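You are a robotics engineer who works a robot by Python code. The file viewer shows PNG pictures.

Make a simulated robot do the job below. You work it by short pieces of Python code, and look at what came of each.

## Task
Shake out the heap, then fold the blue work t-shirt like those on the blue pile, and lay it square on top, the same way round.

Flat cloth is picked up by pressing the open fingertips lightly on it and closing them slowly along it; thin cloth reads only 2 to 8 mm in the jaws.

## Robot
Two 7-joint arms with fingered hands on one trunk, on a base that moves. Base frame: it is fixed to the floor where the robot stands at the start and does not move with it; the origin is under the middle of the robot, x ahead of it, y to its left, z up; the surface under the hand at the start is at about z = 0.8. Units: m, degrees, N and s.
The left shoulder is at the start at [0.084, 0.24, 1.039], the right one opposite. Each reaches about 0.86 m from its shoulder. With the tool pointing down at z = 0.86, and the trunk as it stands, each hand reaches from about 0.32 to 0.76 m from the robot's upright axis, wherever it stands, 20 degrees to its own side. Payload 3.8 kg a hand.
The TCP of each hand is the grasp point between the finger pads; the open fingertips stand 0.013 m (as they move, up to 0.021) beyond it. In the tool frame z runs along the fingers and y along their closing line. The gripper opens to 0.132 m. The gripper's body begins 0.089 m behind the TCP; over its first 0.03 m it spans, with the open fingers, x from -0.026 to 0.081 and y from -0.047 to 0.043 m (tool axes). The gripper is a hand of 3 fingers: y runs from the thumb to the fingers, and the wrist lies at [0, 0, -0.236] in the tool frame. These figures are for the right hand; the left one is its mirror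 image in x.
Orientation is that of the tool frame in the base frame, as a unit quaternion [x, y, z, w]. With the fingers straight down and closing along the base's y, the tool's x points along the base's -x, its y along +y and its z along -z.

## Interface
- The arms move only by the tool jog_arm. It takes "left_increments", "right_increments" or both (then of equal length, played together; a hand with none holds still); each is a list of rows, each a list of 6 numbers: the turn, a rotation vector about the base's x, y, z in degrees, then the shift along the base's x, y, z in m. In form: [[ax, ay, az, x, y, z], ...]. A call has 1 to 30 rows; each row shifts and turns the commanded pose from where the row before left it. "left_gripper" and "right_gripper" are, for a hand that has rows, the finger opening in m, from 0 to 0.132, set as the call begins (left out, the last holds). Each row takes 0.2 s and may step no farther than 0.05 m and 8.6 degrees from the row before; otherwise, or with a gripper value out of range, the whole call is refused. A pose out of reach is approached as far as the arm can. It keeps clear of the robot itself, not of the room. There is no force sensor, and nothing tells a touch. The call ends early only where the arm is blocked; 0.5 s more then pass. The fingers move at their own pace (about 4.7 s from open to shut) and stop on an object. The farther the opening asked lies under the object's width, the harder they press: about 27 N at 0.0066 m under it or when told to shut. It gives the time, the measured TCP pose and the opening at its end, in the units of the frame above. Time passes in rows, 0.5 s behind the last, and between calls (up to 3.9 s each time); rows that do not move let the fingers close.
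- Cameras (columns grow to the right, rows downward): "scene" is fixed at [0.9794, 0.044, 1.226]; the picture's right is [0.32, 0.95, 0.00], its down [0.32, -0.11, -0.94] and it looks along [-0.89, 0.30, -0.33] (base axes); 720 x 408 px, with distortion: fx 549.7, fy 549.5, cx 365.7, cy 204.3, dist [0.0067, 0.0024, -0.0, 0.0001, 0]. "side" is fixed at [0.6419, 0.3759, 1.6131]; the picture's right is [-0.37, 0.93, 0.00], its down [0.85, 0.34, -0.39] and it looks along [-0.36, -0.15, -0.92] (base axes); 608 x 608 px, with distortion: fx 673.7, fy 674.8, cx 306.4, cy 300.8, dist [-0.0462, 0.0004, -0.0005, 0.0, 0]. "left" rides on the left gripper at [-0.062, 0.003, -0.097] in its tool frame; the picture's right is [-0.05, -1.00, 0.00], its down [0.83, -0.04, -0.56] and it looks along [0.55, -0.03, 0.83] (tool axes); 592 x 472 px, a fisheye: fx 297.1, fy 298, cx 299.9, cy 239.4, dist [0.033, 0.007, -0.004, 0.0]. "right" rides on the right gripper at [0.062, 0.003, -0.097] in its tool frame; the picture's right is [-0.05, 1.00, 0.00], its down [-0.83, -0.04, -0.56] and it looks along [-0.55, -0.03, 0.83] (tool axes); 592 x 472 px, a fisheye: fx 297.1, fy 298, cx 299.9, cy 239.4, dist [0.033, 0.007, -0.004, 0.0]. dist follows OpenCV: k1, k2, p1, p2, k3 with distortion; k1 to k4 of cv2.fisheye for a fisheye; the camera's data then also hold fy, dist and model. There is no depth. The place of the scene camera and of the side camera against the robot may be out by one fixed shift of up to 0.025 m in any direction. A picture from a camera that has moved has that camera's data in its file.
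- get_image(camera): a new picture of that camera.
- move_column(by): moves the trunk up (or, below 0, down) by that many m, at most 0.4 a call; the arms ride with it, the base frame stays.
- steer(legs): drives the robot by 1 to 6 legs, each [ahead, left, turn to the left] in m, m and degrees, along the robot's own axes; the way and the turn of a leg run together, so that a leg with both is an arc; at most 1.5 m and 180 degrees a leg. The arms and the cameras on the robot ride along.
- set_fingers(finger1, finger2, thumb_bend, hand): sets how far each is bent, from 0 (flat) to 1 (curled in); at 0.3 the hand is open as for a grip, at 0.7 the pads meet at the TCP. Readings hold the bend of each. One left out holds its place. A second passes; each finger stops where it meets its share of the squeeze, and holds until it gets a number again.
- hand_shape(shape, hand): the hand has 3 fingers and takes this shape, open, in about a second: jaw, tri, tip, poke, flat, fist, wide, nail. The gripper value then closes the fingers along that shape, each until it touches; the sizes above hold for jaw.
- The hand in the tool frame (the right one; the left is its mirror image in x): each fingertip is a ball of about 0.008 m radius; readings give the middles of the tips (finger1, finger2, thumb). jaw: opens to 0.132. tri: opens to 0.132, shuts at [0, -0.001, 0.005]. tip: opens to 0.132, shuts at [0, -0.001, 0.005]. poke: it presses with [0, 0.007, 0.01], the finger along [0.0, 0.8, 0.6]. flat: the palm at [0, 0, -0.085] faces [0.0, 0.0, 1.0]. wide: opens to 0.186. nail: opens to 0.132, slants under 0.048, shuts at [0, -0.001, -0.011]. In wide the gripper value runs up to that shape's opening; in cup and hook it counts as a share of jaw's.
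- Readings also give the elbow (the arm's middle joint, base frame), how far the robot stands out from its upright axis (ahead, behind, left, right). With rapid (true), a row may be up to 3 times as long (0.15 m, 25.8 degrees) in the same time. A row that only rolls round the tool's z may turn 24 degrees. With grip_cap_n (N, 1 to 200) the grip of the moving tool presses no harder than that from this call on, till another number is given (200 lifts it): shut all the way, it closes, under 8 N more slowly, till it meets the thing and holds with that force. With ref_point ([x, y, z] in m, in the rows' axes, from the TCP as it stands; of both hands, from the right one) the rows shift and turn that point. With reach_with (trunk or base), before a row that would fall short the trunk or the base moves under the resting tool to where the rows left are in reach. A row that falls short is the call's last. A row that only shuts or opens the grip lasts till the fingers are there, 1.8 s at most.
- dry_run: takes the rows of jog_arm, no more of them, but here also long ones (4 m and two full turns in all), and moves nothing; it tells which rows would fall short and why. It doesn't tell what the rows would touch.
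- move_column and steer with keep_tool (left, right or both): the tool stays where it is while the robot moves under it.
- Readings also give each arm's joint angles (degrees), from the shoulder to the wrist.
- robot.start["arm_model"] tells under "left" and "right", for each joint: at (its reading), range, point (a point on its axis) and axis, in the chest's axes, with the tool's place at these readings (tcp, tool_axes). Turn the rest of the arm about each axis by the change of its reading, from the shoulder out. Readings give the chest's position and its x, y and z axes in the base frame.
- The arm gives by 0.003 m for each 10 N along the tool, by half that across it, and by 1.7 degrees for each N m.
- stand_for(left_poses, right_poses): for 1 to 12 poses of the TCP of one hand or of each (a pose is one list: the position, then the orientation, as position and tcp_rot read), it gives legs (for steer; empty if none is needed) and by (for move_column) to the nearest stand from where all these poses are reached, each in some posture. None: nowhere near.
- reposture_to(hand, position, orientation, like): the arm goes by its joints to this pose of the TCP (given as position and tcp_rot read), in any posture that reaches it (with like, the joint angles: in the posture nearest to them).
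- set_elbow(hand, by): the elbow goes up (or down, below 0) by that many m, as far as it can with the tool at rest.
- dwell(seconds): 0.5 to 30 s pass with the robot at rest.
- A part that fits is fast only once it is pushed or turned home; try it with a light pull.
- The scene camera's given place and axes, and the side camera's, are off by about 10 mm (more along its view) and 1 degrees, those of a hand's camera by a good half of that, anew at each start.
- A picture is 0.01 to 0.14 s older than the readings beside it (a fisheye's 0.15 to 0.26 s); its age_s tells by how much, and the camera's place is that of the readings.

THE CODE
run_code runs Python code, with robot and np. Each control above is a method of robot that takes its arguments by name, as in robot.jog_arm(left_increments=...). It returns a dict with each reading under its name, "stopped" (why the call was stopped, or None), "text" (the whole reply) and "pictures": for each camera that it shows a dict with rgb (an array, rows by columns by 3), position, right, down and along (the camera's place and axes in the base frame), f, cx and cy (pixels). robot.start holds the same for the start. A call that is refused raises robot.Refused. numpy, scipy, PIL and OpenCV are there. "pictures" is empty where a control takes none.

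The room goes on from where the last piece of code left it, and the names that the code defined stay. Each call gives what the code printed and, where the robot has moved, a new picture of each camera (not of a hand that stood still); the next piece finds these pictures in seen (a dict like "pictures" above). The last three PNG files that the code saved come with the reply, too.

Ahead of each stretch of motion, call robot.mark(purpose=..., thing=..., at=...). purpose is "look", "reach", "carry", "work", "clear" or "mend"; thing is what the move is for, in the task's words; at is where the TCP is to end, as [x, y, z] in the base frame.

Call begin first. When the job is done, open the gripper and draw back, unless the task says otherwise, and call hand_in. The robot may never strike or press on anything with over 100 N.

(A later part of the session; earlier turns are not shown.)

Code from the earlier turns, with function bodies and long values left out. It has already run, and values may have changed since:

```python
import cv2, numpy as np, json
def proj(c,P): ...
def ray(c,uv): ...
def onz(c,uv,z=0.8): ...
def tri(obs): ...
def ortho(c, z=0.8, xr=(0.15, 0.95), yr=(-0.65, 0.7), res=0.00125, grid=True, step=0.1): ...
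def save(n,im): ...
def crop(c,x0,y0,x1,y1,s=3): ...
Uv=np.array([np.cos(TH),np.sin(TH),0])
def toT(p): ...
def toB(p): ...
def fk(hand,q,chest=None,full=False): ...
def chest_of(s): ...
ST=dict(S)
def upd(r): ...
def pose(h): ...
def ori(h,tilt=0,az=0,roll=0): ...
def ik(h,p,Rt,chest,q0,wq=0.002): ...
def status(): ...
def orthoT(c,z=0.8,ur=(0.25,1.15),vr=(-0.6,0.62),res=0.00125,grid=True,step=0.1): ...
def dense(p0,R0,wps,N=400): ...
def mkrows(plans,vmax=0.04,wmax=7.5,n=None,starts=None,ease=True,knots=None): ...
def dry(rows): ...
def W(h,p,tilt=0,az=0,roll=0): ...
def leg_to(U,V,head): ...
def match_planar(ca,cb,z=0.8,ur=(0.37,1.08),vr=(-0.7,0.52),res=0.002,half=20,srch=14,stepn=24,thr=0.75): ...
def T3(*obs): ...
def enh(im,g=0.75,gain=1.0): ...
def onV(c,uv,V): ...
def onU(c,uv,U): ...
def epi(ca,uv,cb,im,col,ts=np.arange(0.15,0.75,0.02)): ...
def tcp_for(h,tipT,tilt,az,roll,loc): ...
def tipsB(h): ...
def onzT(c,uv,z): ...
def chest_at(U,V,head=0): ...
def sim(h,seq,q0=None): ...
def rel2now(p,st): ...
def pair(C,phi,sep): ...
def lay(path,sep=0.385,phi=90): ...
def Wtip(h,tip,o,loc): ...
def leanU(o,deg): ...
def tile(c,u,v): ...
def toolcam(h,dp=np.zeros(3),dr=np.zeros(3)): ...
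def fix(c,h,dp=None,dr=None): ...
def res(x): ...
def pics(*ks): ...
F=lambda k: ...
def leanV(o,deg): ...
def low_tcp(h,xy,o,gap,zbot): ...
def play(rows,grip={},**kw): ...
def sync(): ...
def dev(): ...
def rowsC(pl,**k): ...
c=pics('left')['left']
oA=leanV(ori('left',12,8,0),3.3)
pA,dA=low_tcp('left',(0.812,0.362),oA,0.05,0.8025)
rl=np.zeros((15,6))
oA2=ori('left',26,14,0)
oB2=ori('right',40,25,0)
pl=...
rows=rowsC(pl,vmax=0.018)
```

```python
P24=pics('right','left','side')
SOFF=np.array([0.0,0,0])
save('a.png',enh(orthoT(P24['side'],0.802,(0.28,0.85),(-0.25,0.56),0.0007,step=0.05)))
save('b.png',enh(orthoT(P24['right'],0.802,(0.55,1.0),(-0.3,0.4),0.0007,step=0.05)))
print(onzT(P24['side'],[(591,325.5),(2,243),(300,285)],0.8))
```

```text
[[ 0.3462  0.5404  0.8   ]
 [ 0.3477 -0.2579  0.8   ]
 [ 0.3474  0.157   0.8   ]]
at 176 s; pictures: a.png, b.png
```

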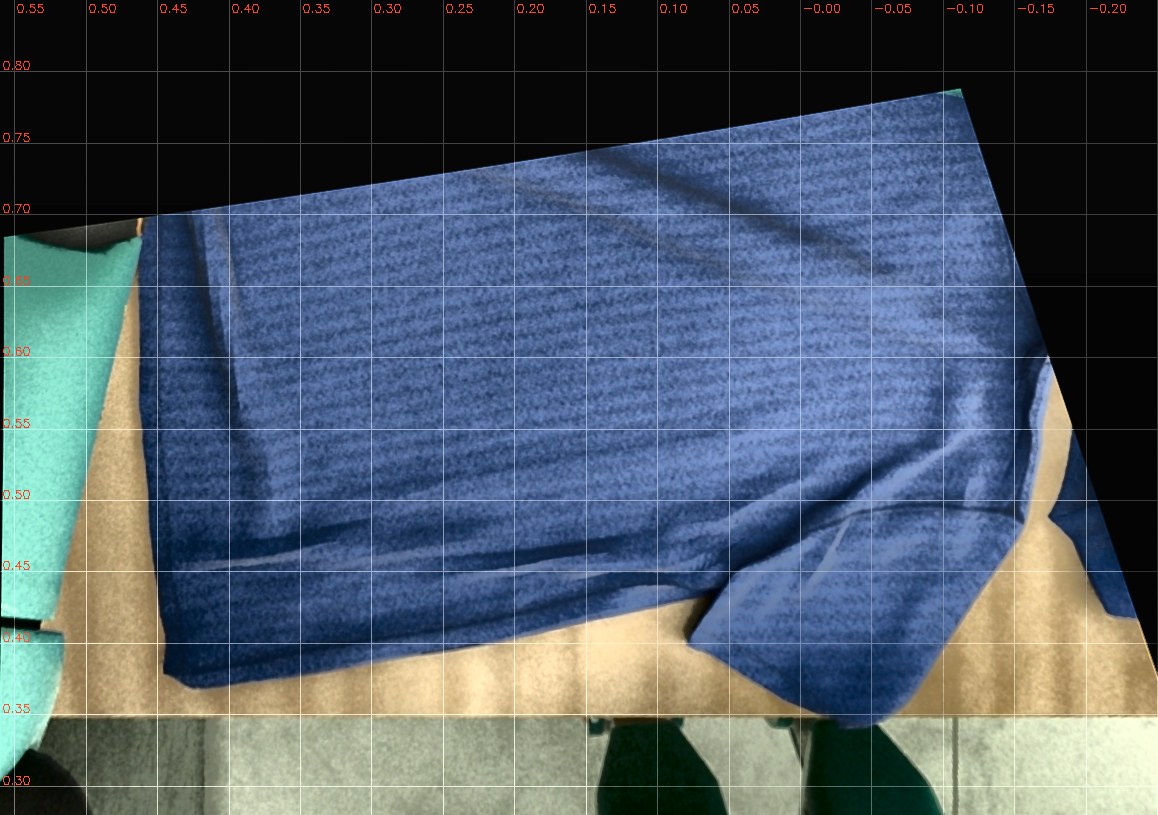

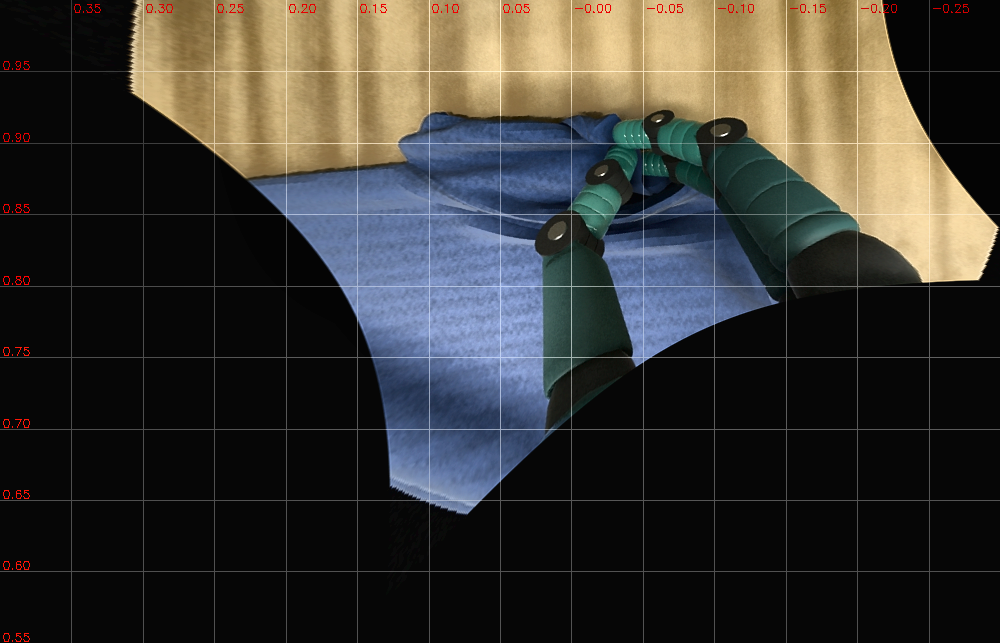

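```python
robot.mark(purpose='work',thing='blue work t-shirt: fold the far side in',at=toB((0.667,0.44,0.828)).tolist())
pl={'left':[W('left',(0.802,0.452,0.868),30,18,-3),W('left',(0.748,0.447,0.888),36,22,-8),W('left',(0.70,0.443,0.870),42,25,-12),W('left',(0.667,0.44,0.829),46,26,-14)],
    'right':[W('right',(0.878,-0.03,0.905),42,22,0),W('right',(0.80,-0.032,0.942),46,18,0),W('right',(0.722,-0.04,0.915),50,14,0),W('right',(0.660,-0.046,0.832),54,12,0)]}
q=ST['left_joint angles']
for p,o in pl['left']:
    q,e,el=ik('left',p,o,chest_of(ST),q,0.004); print(q.round(0),e,el)
rows=rowsC(pl,vmax=0.022)
if dry(rows):
    r=play(rows); status(); dev(); print(ST['stands out'])
```

```text
[  76.   72.  -82.   73. -106.   46.  -47.] 2.3291802229371574e-05 [0.4124 0.4622 1.1744]
[  72.   83.  -81.   96. -124.   48.  -28.] 2.2297042051192227e-05 [0.3626 0.4945 1.1959]
[  64.   88.  -80.  109. -145.   51.  -11.] 1.602883412107462e-05 [0.3324 0.5088 1.1923]
[  55.   86.  -80.  113. -162.   53.    2.] 1.0279319457249935e-05 [0.3227 0.5129 1.1692]
dry 19 rows: every row is in reach
left T [0.6668 0.4398 0.8286] z [ 0.64  0.32 -0.7 ] y [-0.28  0.94  0.18] grip 0.0008 q [62.5, 86.5, -88.8, 113.6, -163.0, 52.9, 5.2] elb [0.332 0.509 1.181]
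right T [ 0.6592 -0.0456  0.8323] z [ 0.79  0.17 -0.59] y [ 0.21 -0.98 -0.  ] grip 0.0 q [36.5, 25.1, -53.5, 116.0, -9.0, -78.2, 149.3] elb [ 0.374 -0.362  0.909]
t 180.8 base T [ 0.183 -0.03 ] 1.0 chest [ 0.173 -0.03   1.175] [ 0.96  0.24 -0.17] [-0.471, 0.011] stopped None
dev {'left': [-0.2, -0.2, -0.4], 'right': [-0.8, 0.4, 0.3]}
[0.52, 0.28, 0.61, 0.4]
at 181 s; pictures: scene, right, left, side
```

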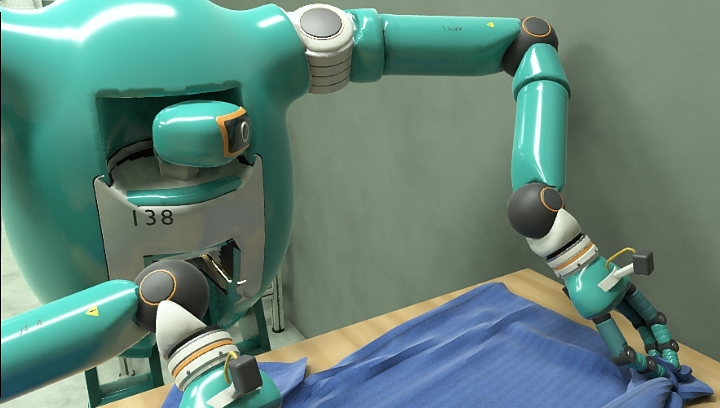

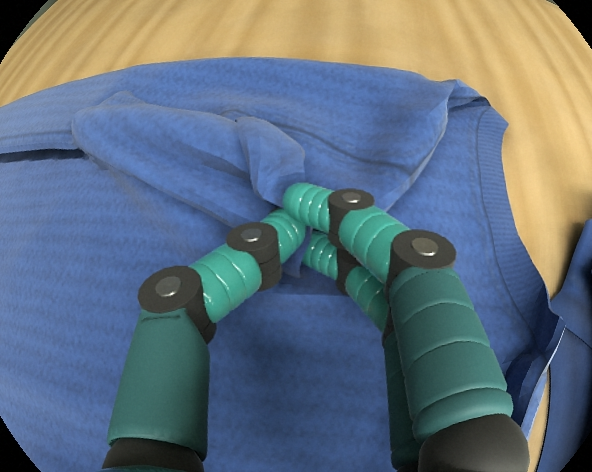

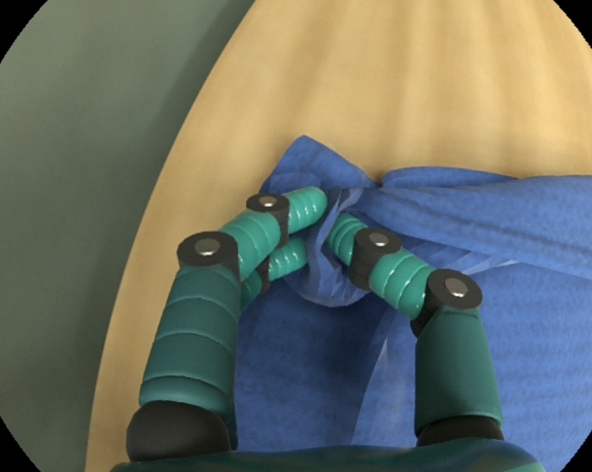

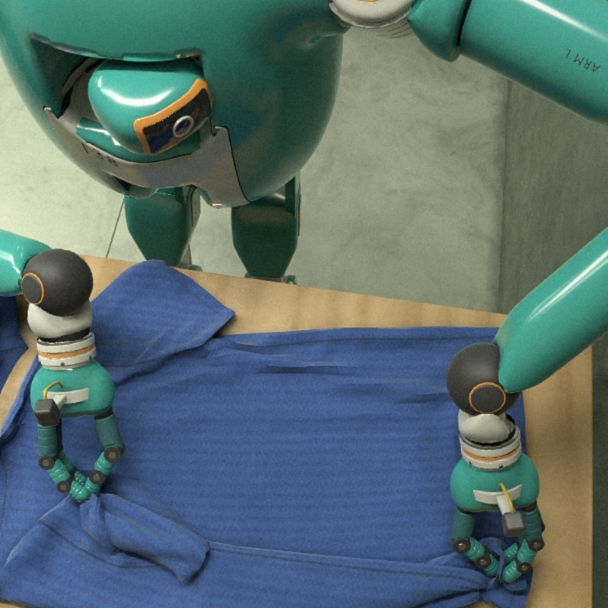

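```python
P25=pics('right','left','side')
def sidefix(c):
    c=dict(c); c['position']=c['position']+toB([0.010,-0.003,0]); return c
save('a.png',enh(orthoT(sidefix(P25['side']),0.805,(0.3,0.85),(-0.25,0.56),0.0007,step=0.05)))
save('b.png',enh(orthoT(P25['right'],0.808,(0.55,0.95),(-0.3,0.3),0.0006,step=0.05)))
save('c.png',enh(orthoT(P25['left'],0.808,(0.55,0.9),(0.1,0.56),0.0005,step=0.05)))
```

```text
at 181 s; pictures: a.png, b.png, c.png
```

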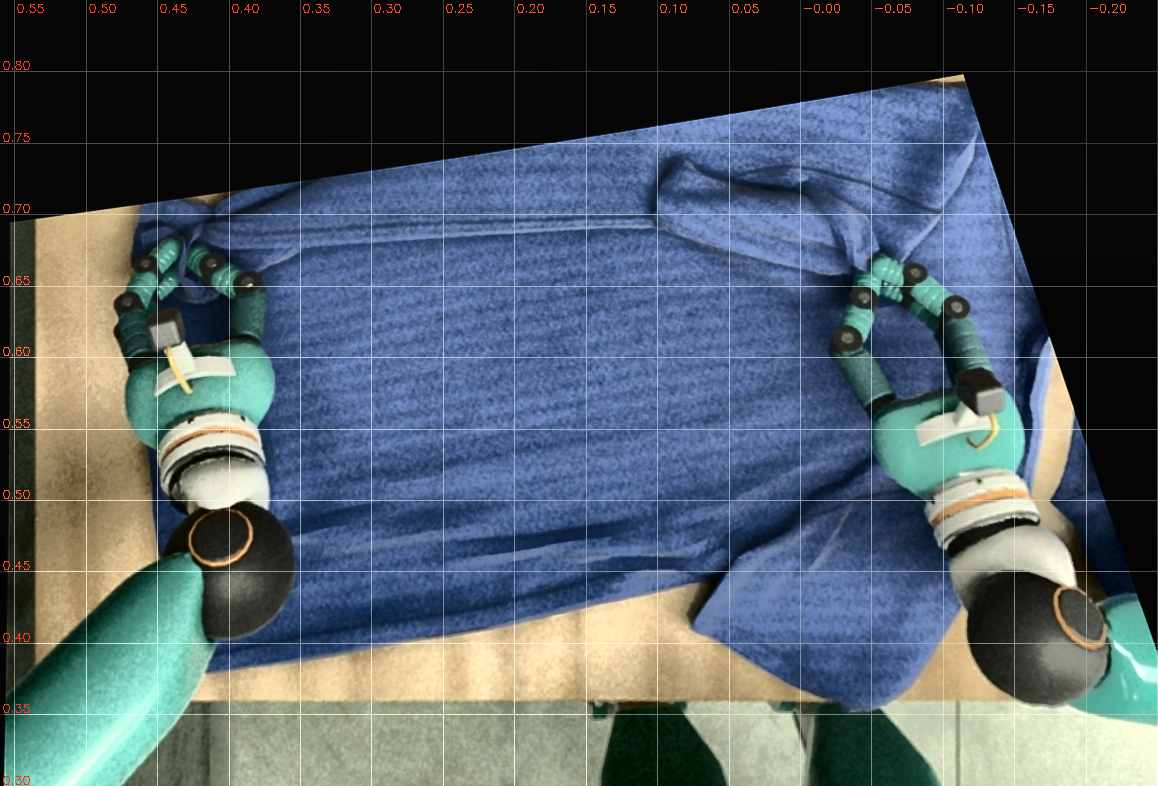

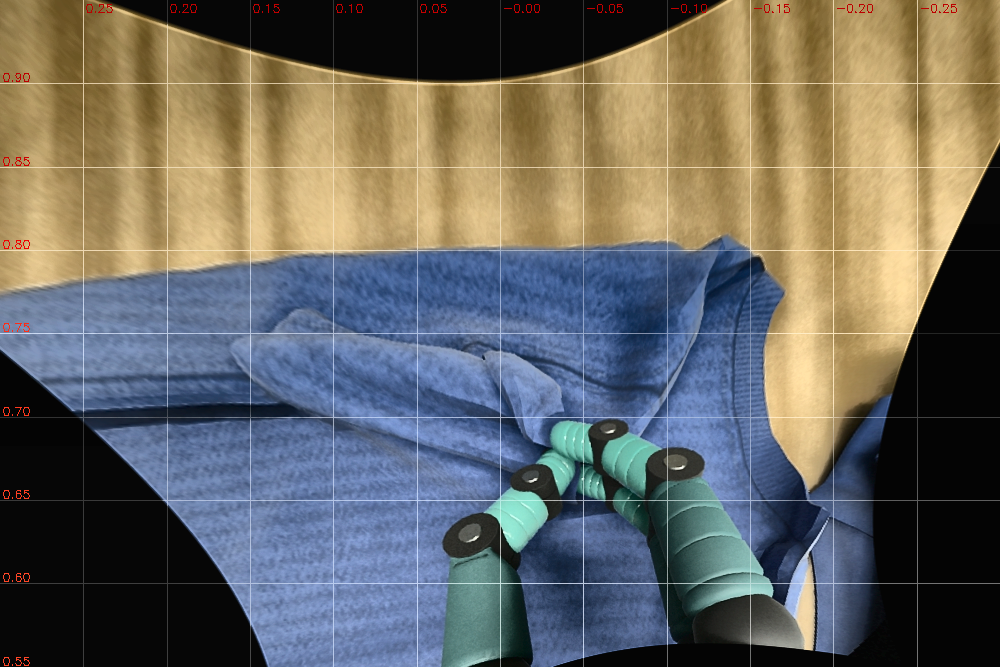

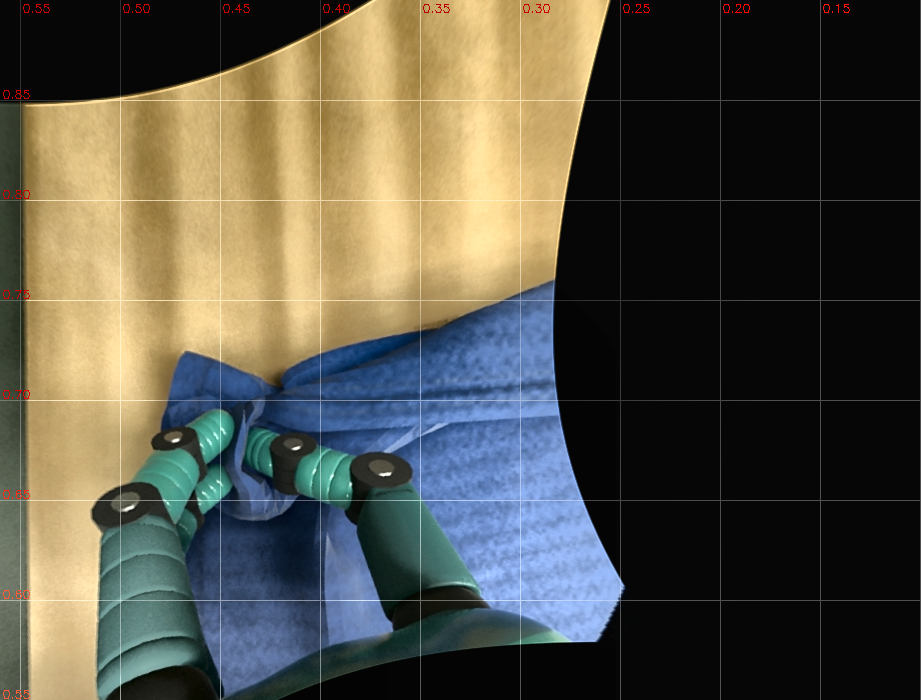

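```python
robot.mark(purpose='mend',thing='far hem corner of the blue work t-shirt',at=toB((0.70,0.45,0.82)).tolist())
rl=np.zeros((6,6)); rl[:3,3:]=toB([0.003,0,-0.001])
r=play({'left':rl},grip={'left':0.045})
pl={'left':[W('left',(0.672,0.44,0.865),36,22,0),W('left',(0.70,0.43,0.885),4,0,88)]}
rows=rowsC(pl,vmax=0.025,wmax=8)
if dry(rows):
    r=play(rows); status(); dev(); print(ST['stands out'])
```

```text
dry 14 rows: every row is in reach
left T [0.7001 0.4299 0.8843] z [ 0.06 -0.   -1.  ] y [-1.    0.03 -0.06] grip 0.0446 q [78.0, 76.8, -79.0, 75.8, -82.8, 71.1, 12.7] elb [0.399 0.474 1.195]
right T [ 0.66   -0.0457  0.8322] z [ 0.79  0.17 -0.59] y [ 0.21 -0.98 -0.  ] grip 0.0 q [36.6, 25.1, -53.4, 116.1, -8.9, -78.3, 149.2] elb [ 0.374 -0.361  0.909]
t 185.8 base T [ 0.183 -0.03 ] 1.0 chest [ 0.174 -0.03   1.174] [ 0.96  0.24 -0.18] [-0.471, 0.011] stopped None
dev {'left': [0.1, -0.1, -0.7], 'right': [0.0, 0.3, 0.2]}
[0.6, 0.28, 0.57, 0.4]
at 186 s; pictures: scene, left, side
```

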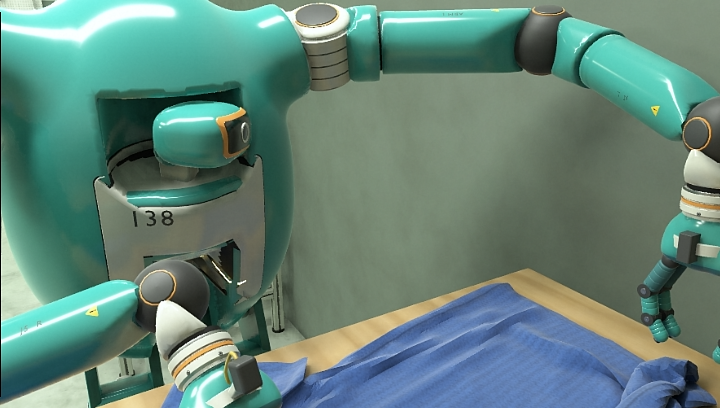

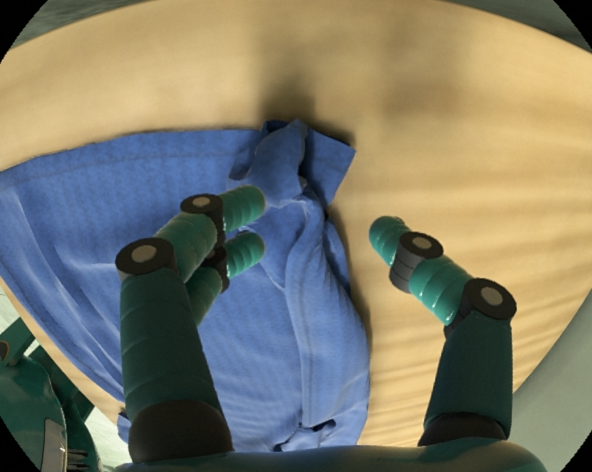

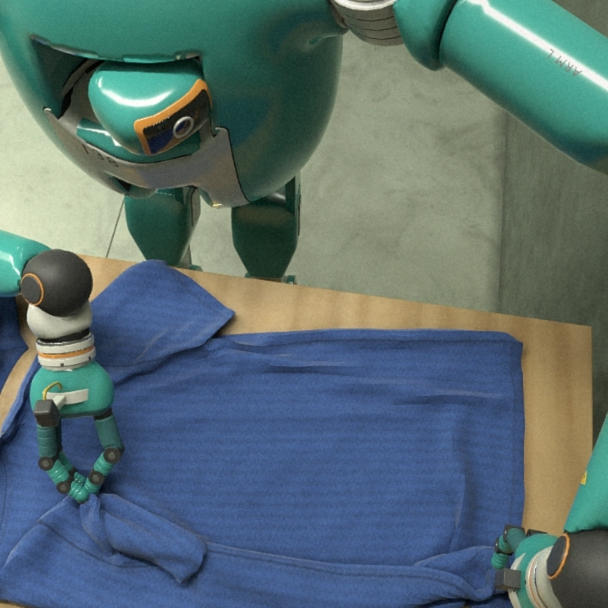

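```python
P26=pics('left','scene')
save('a.png',enh(crop(P26['left'],200,90,400,300,5)))
save('b.png',enh(crop(P26['scene'],580,320,720,408,6)))
for z in(0.80,0.81,0.82,0.83): print(z,onzT(P26['left'],[(355,150),(328,208),(297,120),(265,122),(232,178),(340,185)],z).round(3).tolist())
```

```text
0.8 [[0.735, 0.443, 0.8], [0.719, 0.399, 0.8], [0.696, 0.462, 0.8], [0.676, 0.461, 0.8], [0.652, 0.424, 0.8], [0.726, 0.417, 0.8]]
0.81 [[0.732, 0.446, 0.81], [0.717, 0.405, 0.81], [0.695, 0.464, 0.81], [0.676, 0.463, 0.81], [0.654, 0.427, 0.81], [0.724, 0.422, 0.81]]
0.82 [[0.729, 0.449, 0.82], [0.715, 0.41, 0.82], [0.694, 0.466, 0.82], [0.676, 0.465, 0.82], [0.655, 0.431, 0.82], [0.722, 0.426, 0.82]]
0.83 [[0.726, 0.452, 0.83], [0.713, 0.415, 0.83], [0.693, 0.468, 0.83], [0.677, 0.467, 0.83], [0.657, 0.435, 0.83], [0.719, 0.43, 0.83]]
at 186 s; pictures: a.png, b.png
```

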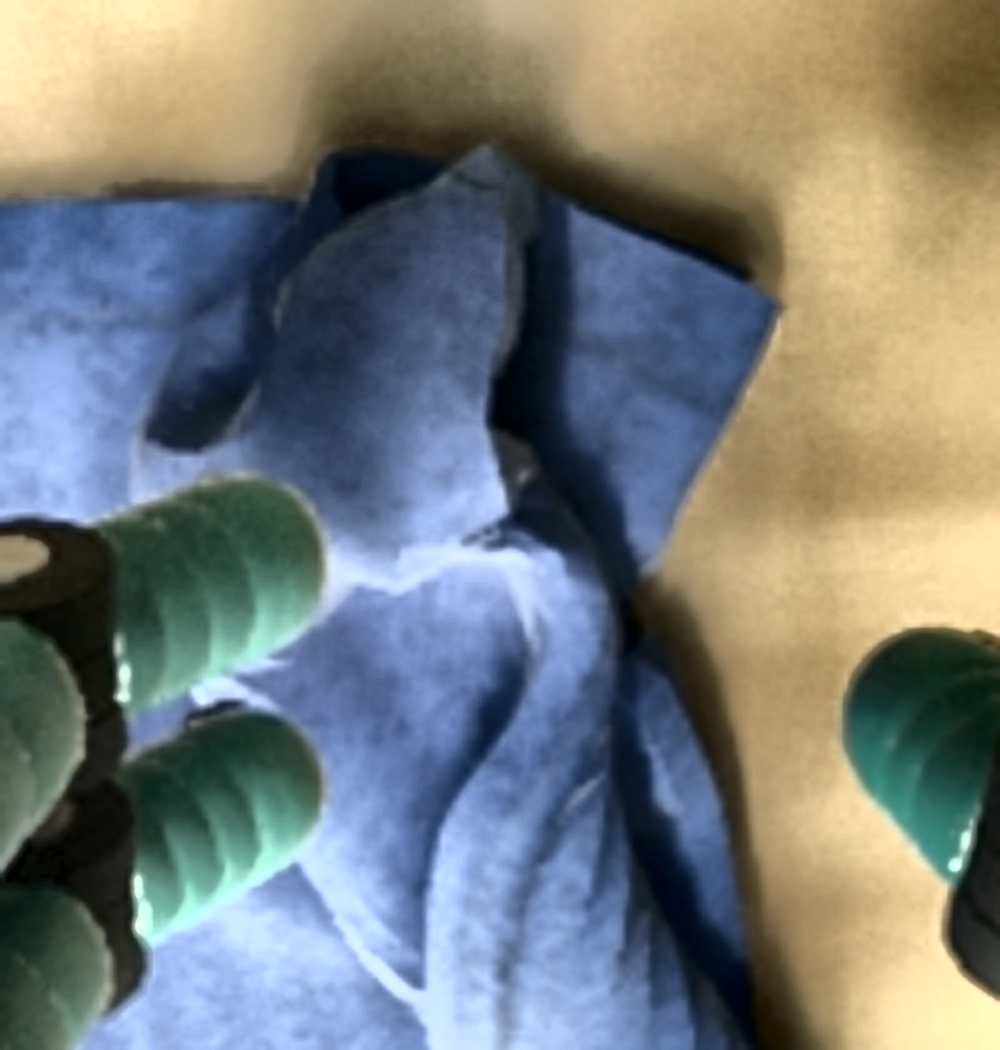

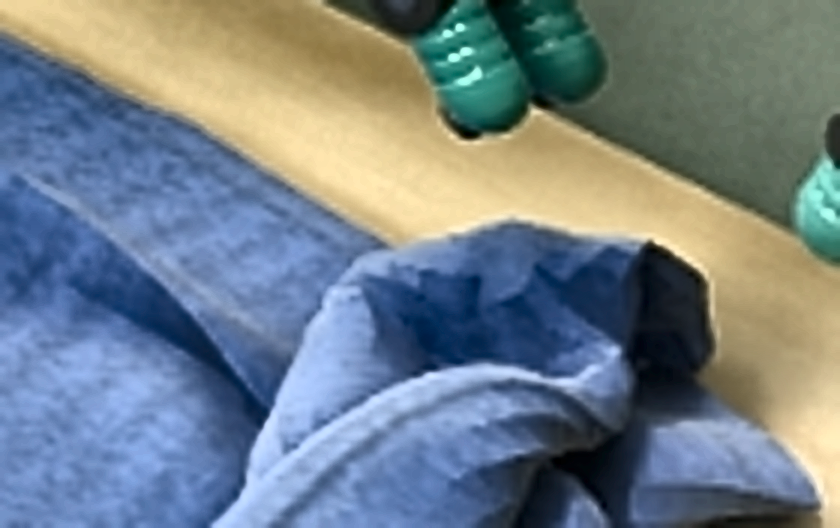

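```python
sc=P26['scene']; pr=proj(sc,tipsB('left')); print(pr)
off=np.mean([pr[0]-[673.5,330],pr[1]-[660,334]],0); print(off)
T3((P26['left'],(297,120)),(sc,np.array([688.3,360.3])+off))
T3((P26['left'],(355,150)),(sc,np.array([717,403])+off))
T3((P26['left'],(301,192)),(sc,np.array([684,380])+off))
```

```text
[[676.1671 317.362 ]
 [663.2062 322.6439]
 [725.5951 343.6693]]
[  2.9366 -11.9971]
[0.689  0.4666 0.8343] [0.0046 0.0046]
[0.7319 0.4462 0.811 ] [0.0003 0.0003]
[0.6989 0.4267 0.8305] [0.0025 0.0025]
at 186 s; pictures: none, as the robot has not moved
```

```python
oA=ori('left',-6,0,90)
pl={'left':[(toB((0.689,0.446,0.85)),oA),(toB((0.689,0.447,0.831)),oA)]}
rows=rowsC(pl,vmax=0.012)
if dry(rows):
    r=play(rows,grip={'left':0.032}); c=pics('left')['left']; save('a.png',enh(crop(c,160,80,460,340,3)))
    r=play({'left':np.zeros((8,6))},grip={'left':0}); status(); dev(); print(ST['left_fingertips'])
```

```text
dry 7 rows: every row is in reach
left T [0.6885 0.4471 0.8307] z [-0.11 -0.   -0.99] y [-0.99  0.    0.11] grip 0.0 q [75.3, 67.6, -80.9, 59.7, -80.1, 76.9, 5.5] elb [0.43  0.448 1.159]
right T [ 0.6599 -0.0457  0.8322] z [ 0.79  0.17 -0.59] y [ 0.21 -0.98 -0.  ] grip 0.0 q [36.6, 25.1, -53.4, 116.1, -8.9, -78.3, 149.2] elb [ 0.374 -0.363  0.909]
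t 190.1 base T [ 0.183 -0.03 ] 1.0 chest [ 0.174 -0.03   1.174] [ 0.96  0.24 -0.18] [-0.471, 0.011] stopped None
dev {'left': [-0.5, 0.1, -0.3], 'right': [-0.1, 0.3, 0.2]}
[[-0.0115, 0.0045, 0.0065], [0.0118, 0.005, 0.0061], [0.0006, -0.0069, 0.0057]]
at 190 s; pictures: scene, left, side, a.png
```

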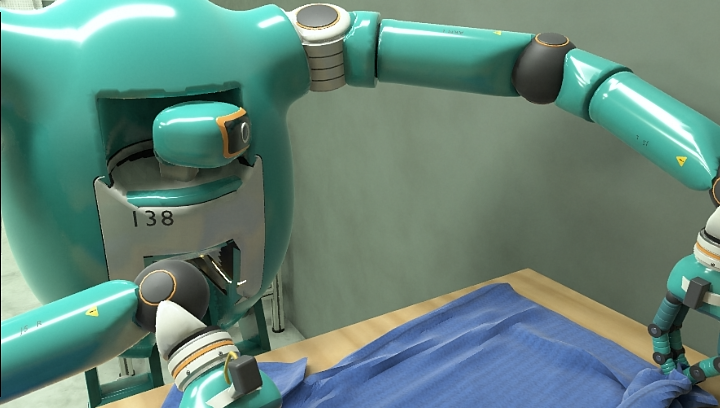

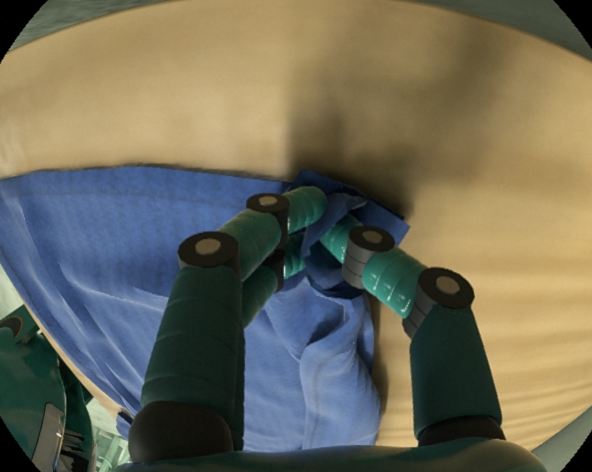

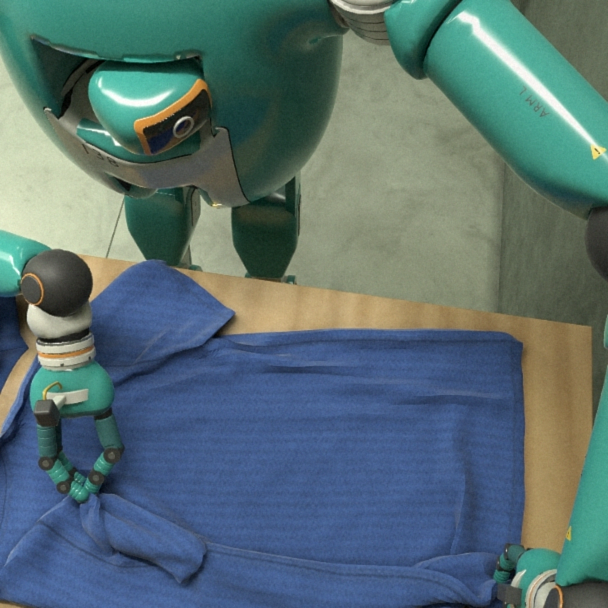

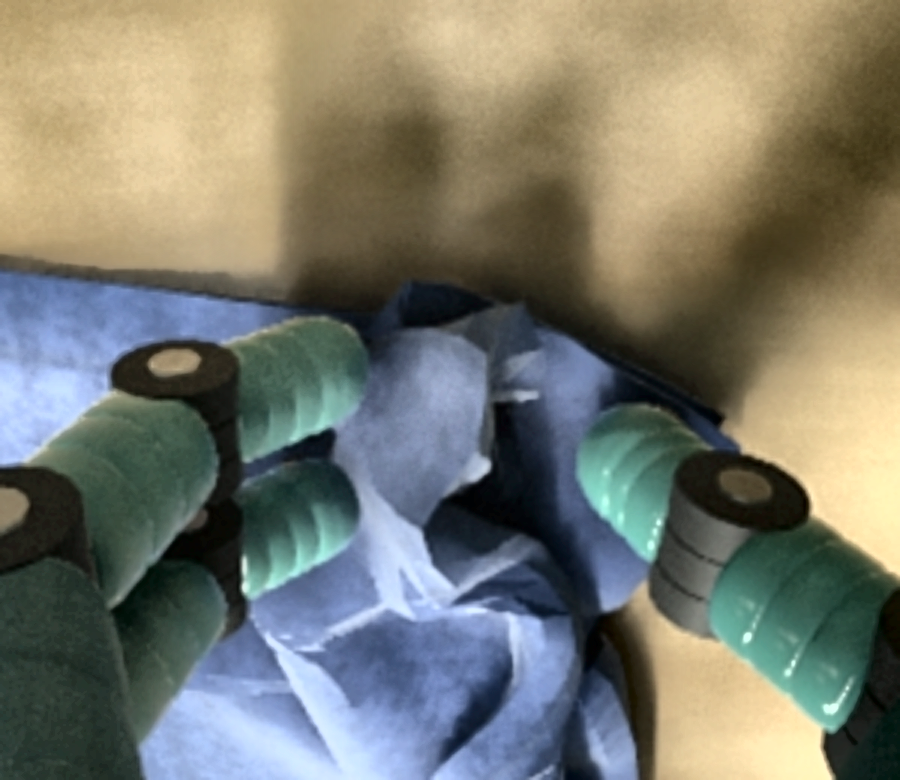

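```python
robot.mark(purpose='mend',thing='blue work t-shirt: far side fold',at=toB((0.68,0.455,0.825)).tolist())
pl={'left':[W('left',(0.715,0.457,0.872),0,0,90),W('left',(0.772,0.467,0.885),8,0,92)],
    'right':[W('right',(0.755,-0.048,0.905),50,14,0),W('right',(0.862,-0.045,0.915),46,18,0)]}
rows=rowsC(pl,vmax=0.028)
if dry(rows):
    r=play(rows); status(); dev()
```

```text
dry 11 rows: every row is in reach
left T [0.7725 0.4665 0.8856] z [ 0.14 -0.   -0.99] y [-0.99 -0.03 -0.14] grip 0.0 q [79.7, 64.3, -76.9, 47.5, -81.3, 71.6, 0.3] elb [0.448 0.43  1.17 ]
right T [ 0.8619 -0.0446  0.9155] z [ 0.69  0.22 -0.69] y [ 0.3  -0.95 -0.  ] grip 0.0 q [64.8, 22.3, -39.2, 77.4, 26.2, -65.9, 125.0] elb [ 0.496 -0.308  1.019]
t 193.0 base T [ 0.183 -0.03 ] 1.0 chest [ 0.174 -0.03   1.175] [ 0.96  0.24 -0.18] [-0.471, 0.011] stopped None
dev {'left': [0.5, -0.5, 0.6], 'right': [-0.1, 0.4, 0.5]}
at 193 s; pictures: scene, right, left, side
```

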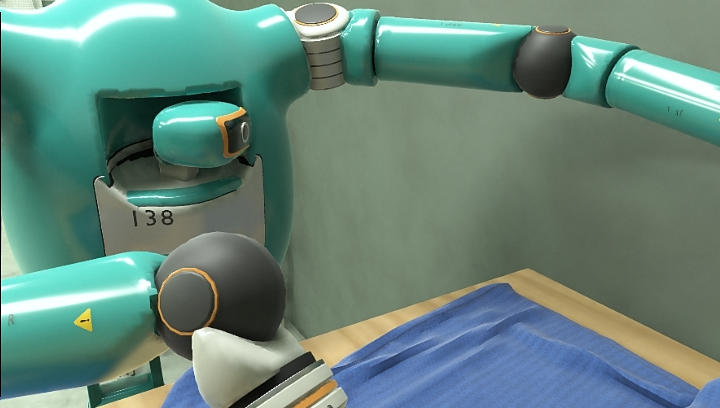

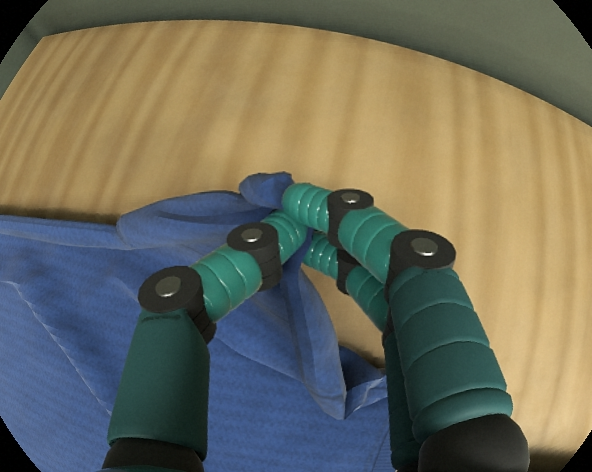

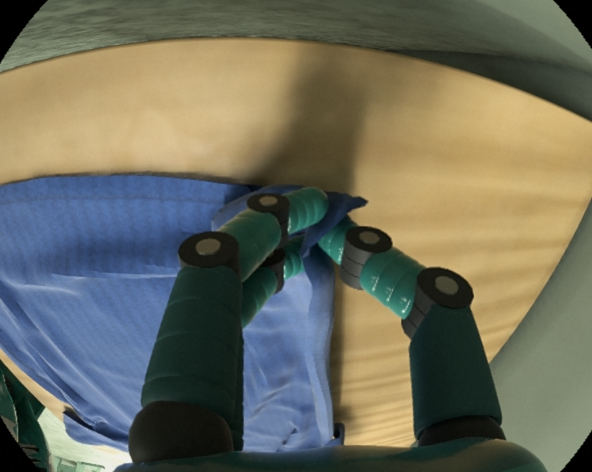

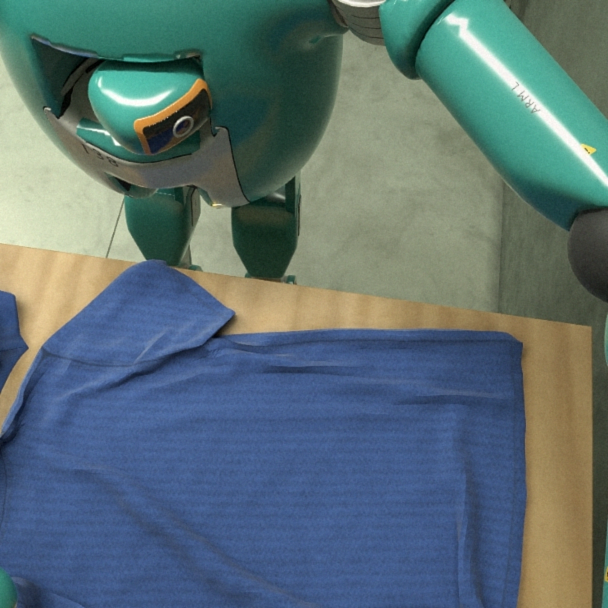

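```python
P27=pics('left','right')
save('a.png',enh(crop(P27['left'],150,150,450,472,3)))
save('b.png',enh(crop(P27['right'],0,150,430,472,2.5)))
print(onzT(P27['right'],[(386,378),(345,352),(345,418),(240,345),(20,283)],0.805))
print(onzT(P27['left'],[(255,184),(213,225),(333,330),(335,420)],0.805))
```

```text
[[ 0.7953 -0.1277  0.805 ]
 [ 0.8078 -0.091   0.805 ]
 [ 0.7569 -0.106   0.805 ]
 [ 0.7905 -0.0129  0.805 ]
 [ 0.7547  0.2463  0.805 ]]
[[0.7468 0.456  0.805 ]
 [0.7172 0.4248 0.805 ]
 [0.8238 0.3032 0.805 ]
 [0.8693 0.06   0.805 ]]
at 194 s; pictures: a.png, b.png
```

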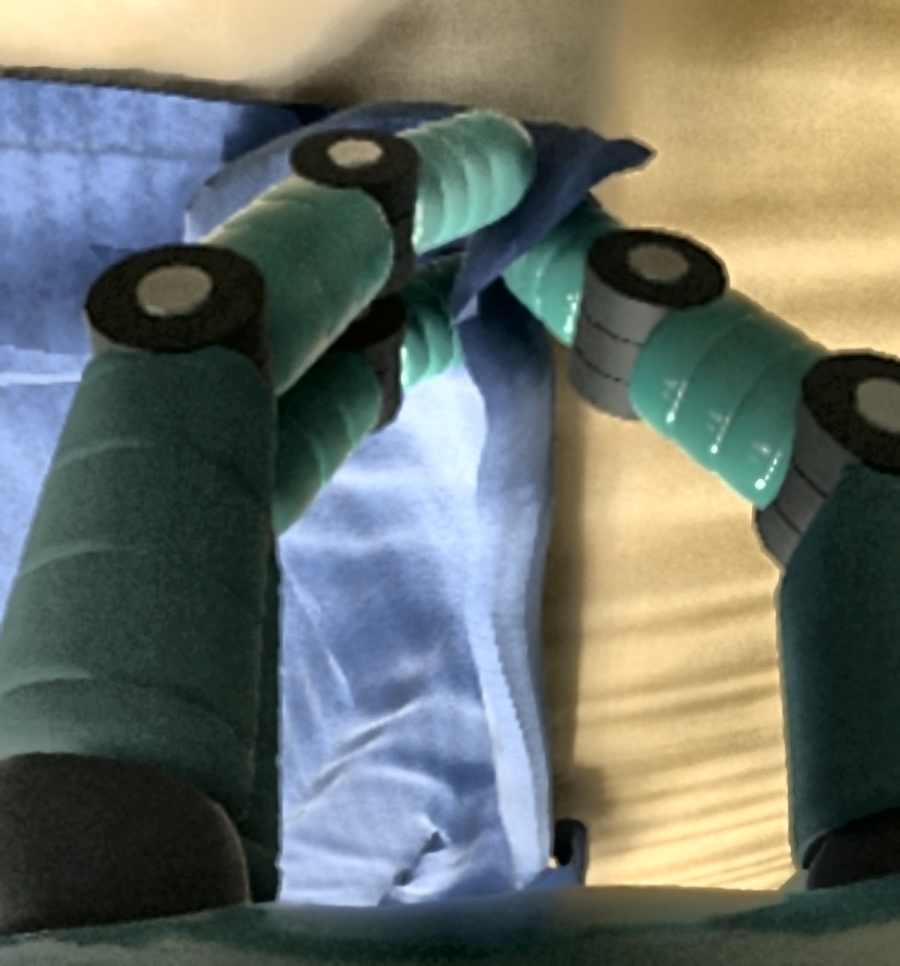

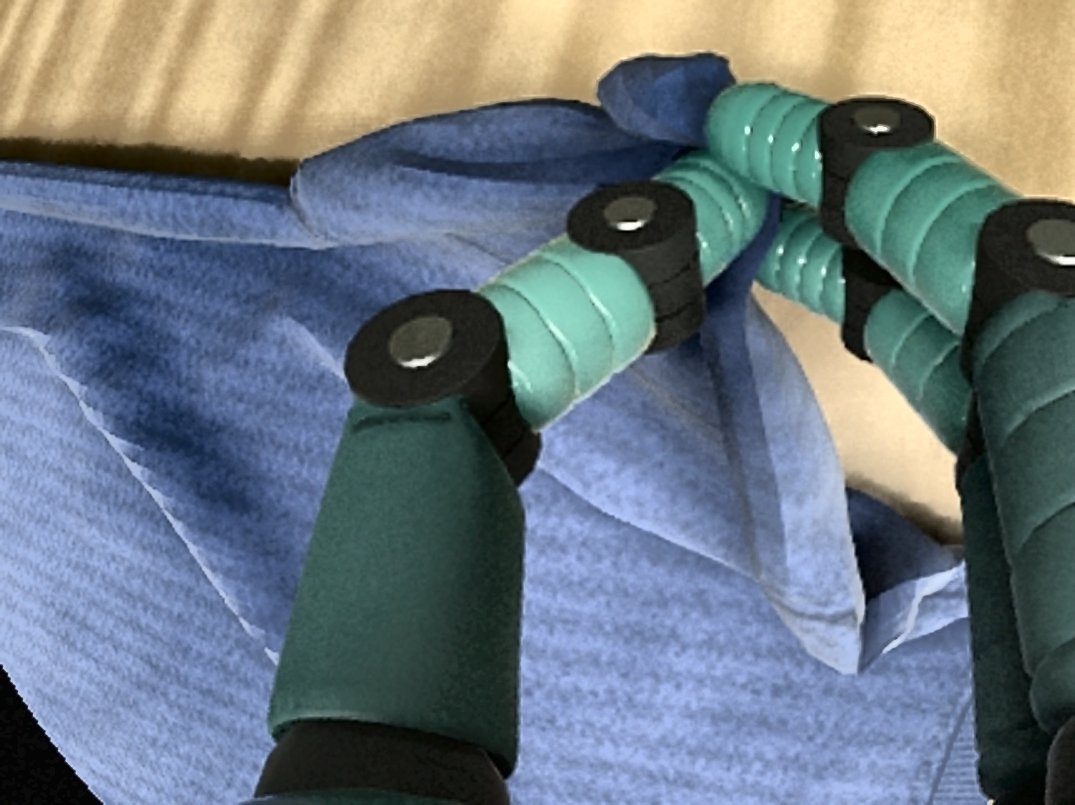

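```python
pl={'left':[W('left',(0.79,0.47,0.875),12,0,92)],'right':[W('right',(0.938,-0.04,0.872),54,20,0)]}
rows=rowsC(pl,vmax=0.025)
if dry(rows):
    r=play(rows); status(); dev()
```

```text
dry 6 rows: every row is in reach
left T [0.79  0.47  0.875] z [ 0.2  -0.   -0.98] y [-0.98 -0.03 -0.2 ] grip 0.0 q [78.3, 62.7, -76.0, 44.8, -81.6, 67.0, -1.3] elb [0.451 0.425 1.161]
right T [ 0.9372 -0.0404  0.8722] z [ 0.76  0.28 -0.59] y [ 0.34 -0.94 -0.  ] grip 0.0 q [68.7, 15.1, -38.7, 49.3, 26.5, -39.6, 114.9] elb [ 0.504 -0.263  1.028]
t 195.5 base T [ 0.183 -0.03 ] 1.0 chest [ 0.174 -0.03   1.175] [ 0.96  0.24 -0.18] [-0.471, 0.011] stopped None
dev {'left': [-0.0, 0.0, 0.0], 'right': [-0.8, -0.4, 0.2]}
at 196 s; pictures: scene, right, left, side
```

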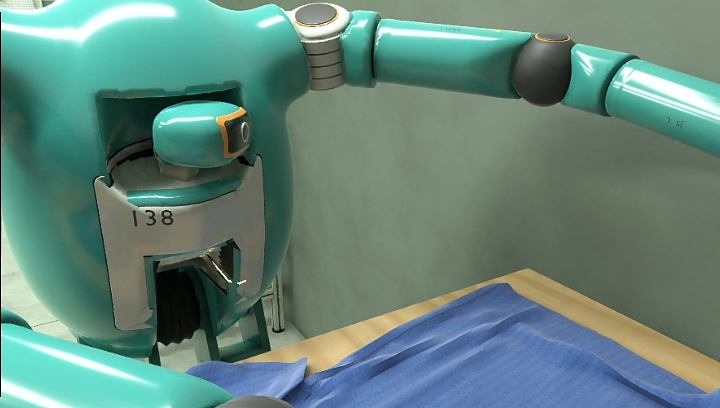

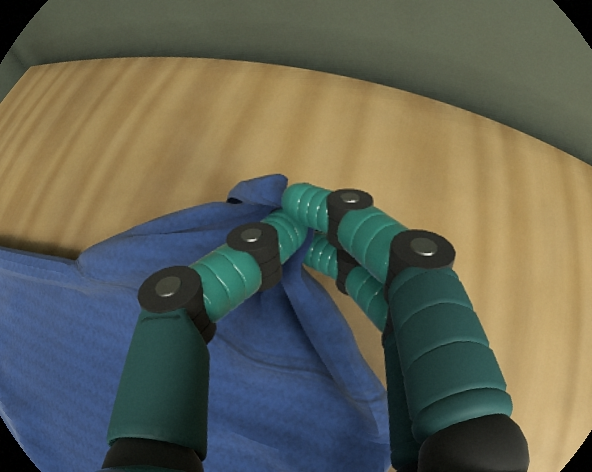

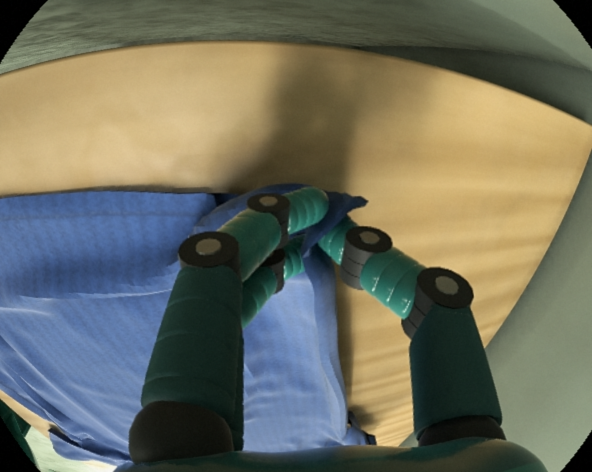

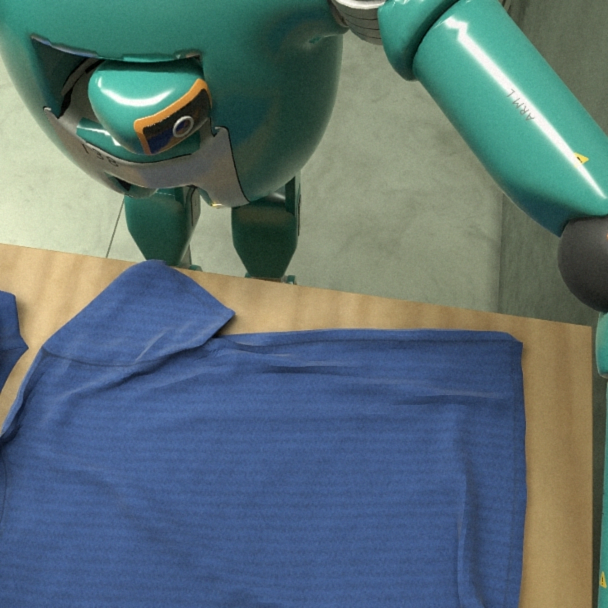

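```python
robot.mark(purpose='work',thing='blue work t-shirt: fold the far side in',at=toB((0.682,0.456,0.83)).tolist())
pl={'left':[W('left',(0.772,0.468,0.881),15,0,92),W('left',(0.748,0.465,0.880),19,2,92),W('left',(0.712,0.460,0.862),24,4,92),W('left',(0.682,0.456,0.83),28,6,92)],
    'right':[W('right',(0.893,-0.042,0.905),54,18,0),W('right',(0.837,-0.048,0.917),55,15,0),W('right',(0.782,-0.055,0.89),56,12,0),W('right',(0.735,-0.062,0.838),57,10,0)]}
rows=rowsC(pl,vmax=0.024)
if dry(rows):
    r=play(rows); status(); dev(); print(ST['stands out'])
    P28=pics('right','left','side')
    save('b.png',enh(orthoT(P28['right'],0.808,(0.6,1.0),(-0.3,0.3),0.0006,step=0.05)))
    save('c.png',enh(orthoT(P28['left'],0.808,(0.35,0.95),(-0.3,0.56),0.0008,step=0.05)))
```

```text
dry 13 rows: every row is in reach
left T [0.6817 0.4563 0.8299] z [ 0.47  0.05 -0.88] y [-0.88 -0.12 -0.47] grip 0.0 q [63.9, 89.2, -82.2, 97.5, -110.3, 35.0, 45.4] elb [0.326 0.512 1.196]
right T [ 0.7342 -0.0622  0.8382] z [ 0.82  0.15 -0.55] y [ 0.18 -0.98 -0.01] grip 0.0 q [38.7, 22.9, -45.5, 105.0, -7.7, -69.0, 145.1] elb [ 0.387 -0.35   0.914]
t 198.7 base T [ 0.183 -0.03 ] 1.0 chest [ 0.174 -0.03   1.175] [ 0.96  0.24 -0.17] [-0.471, 0.011] stopped None
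dev {'left': [-0.3, 0.3, -0.1], 'right': [-0.8, -0.2, 0.2]}
[0.58, 0.28, 0.61, 0.39]
at 199 s; pictures: scene, right, left, side, b.png, c.png
```

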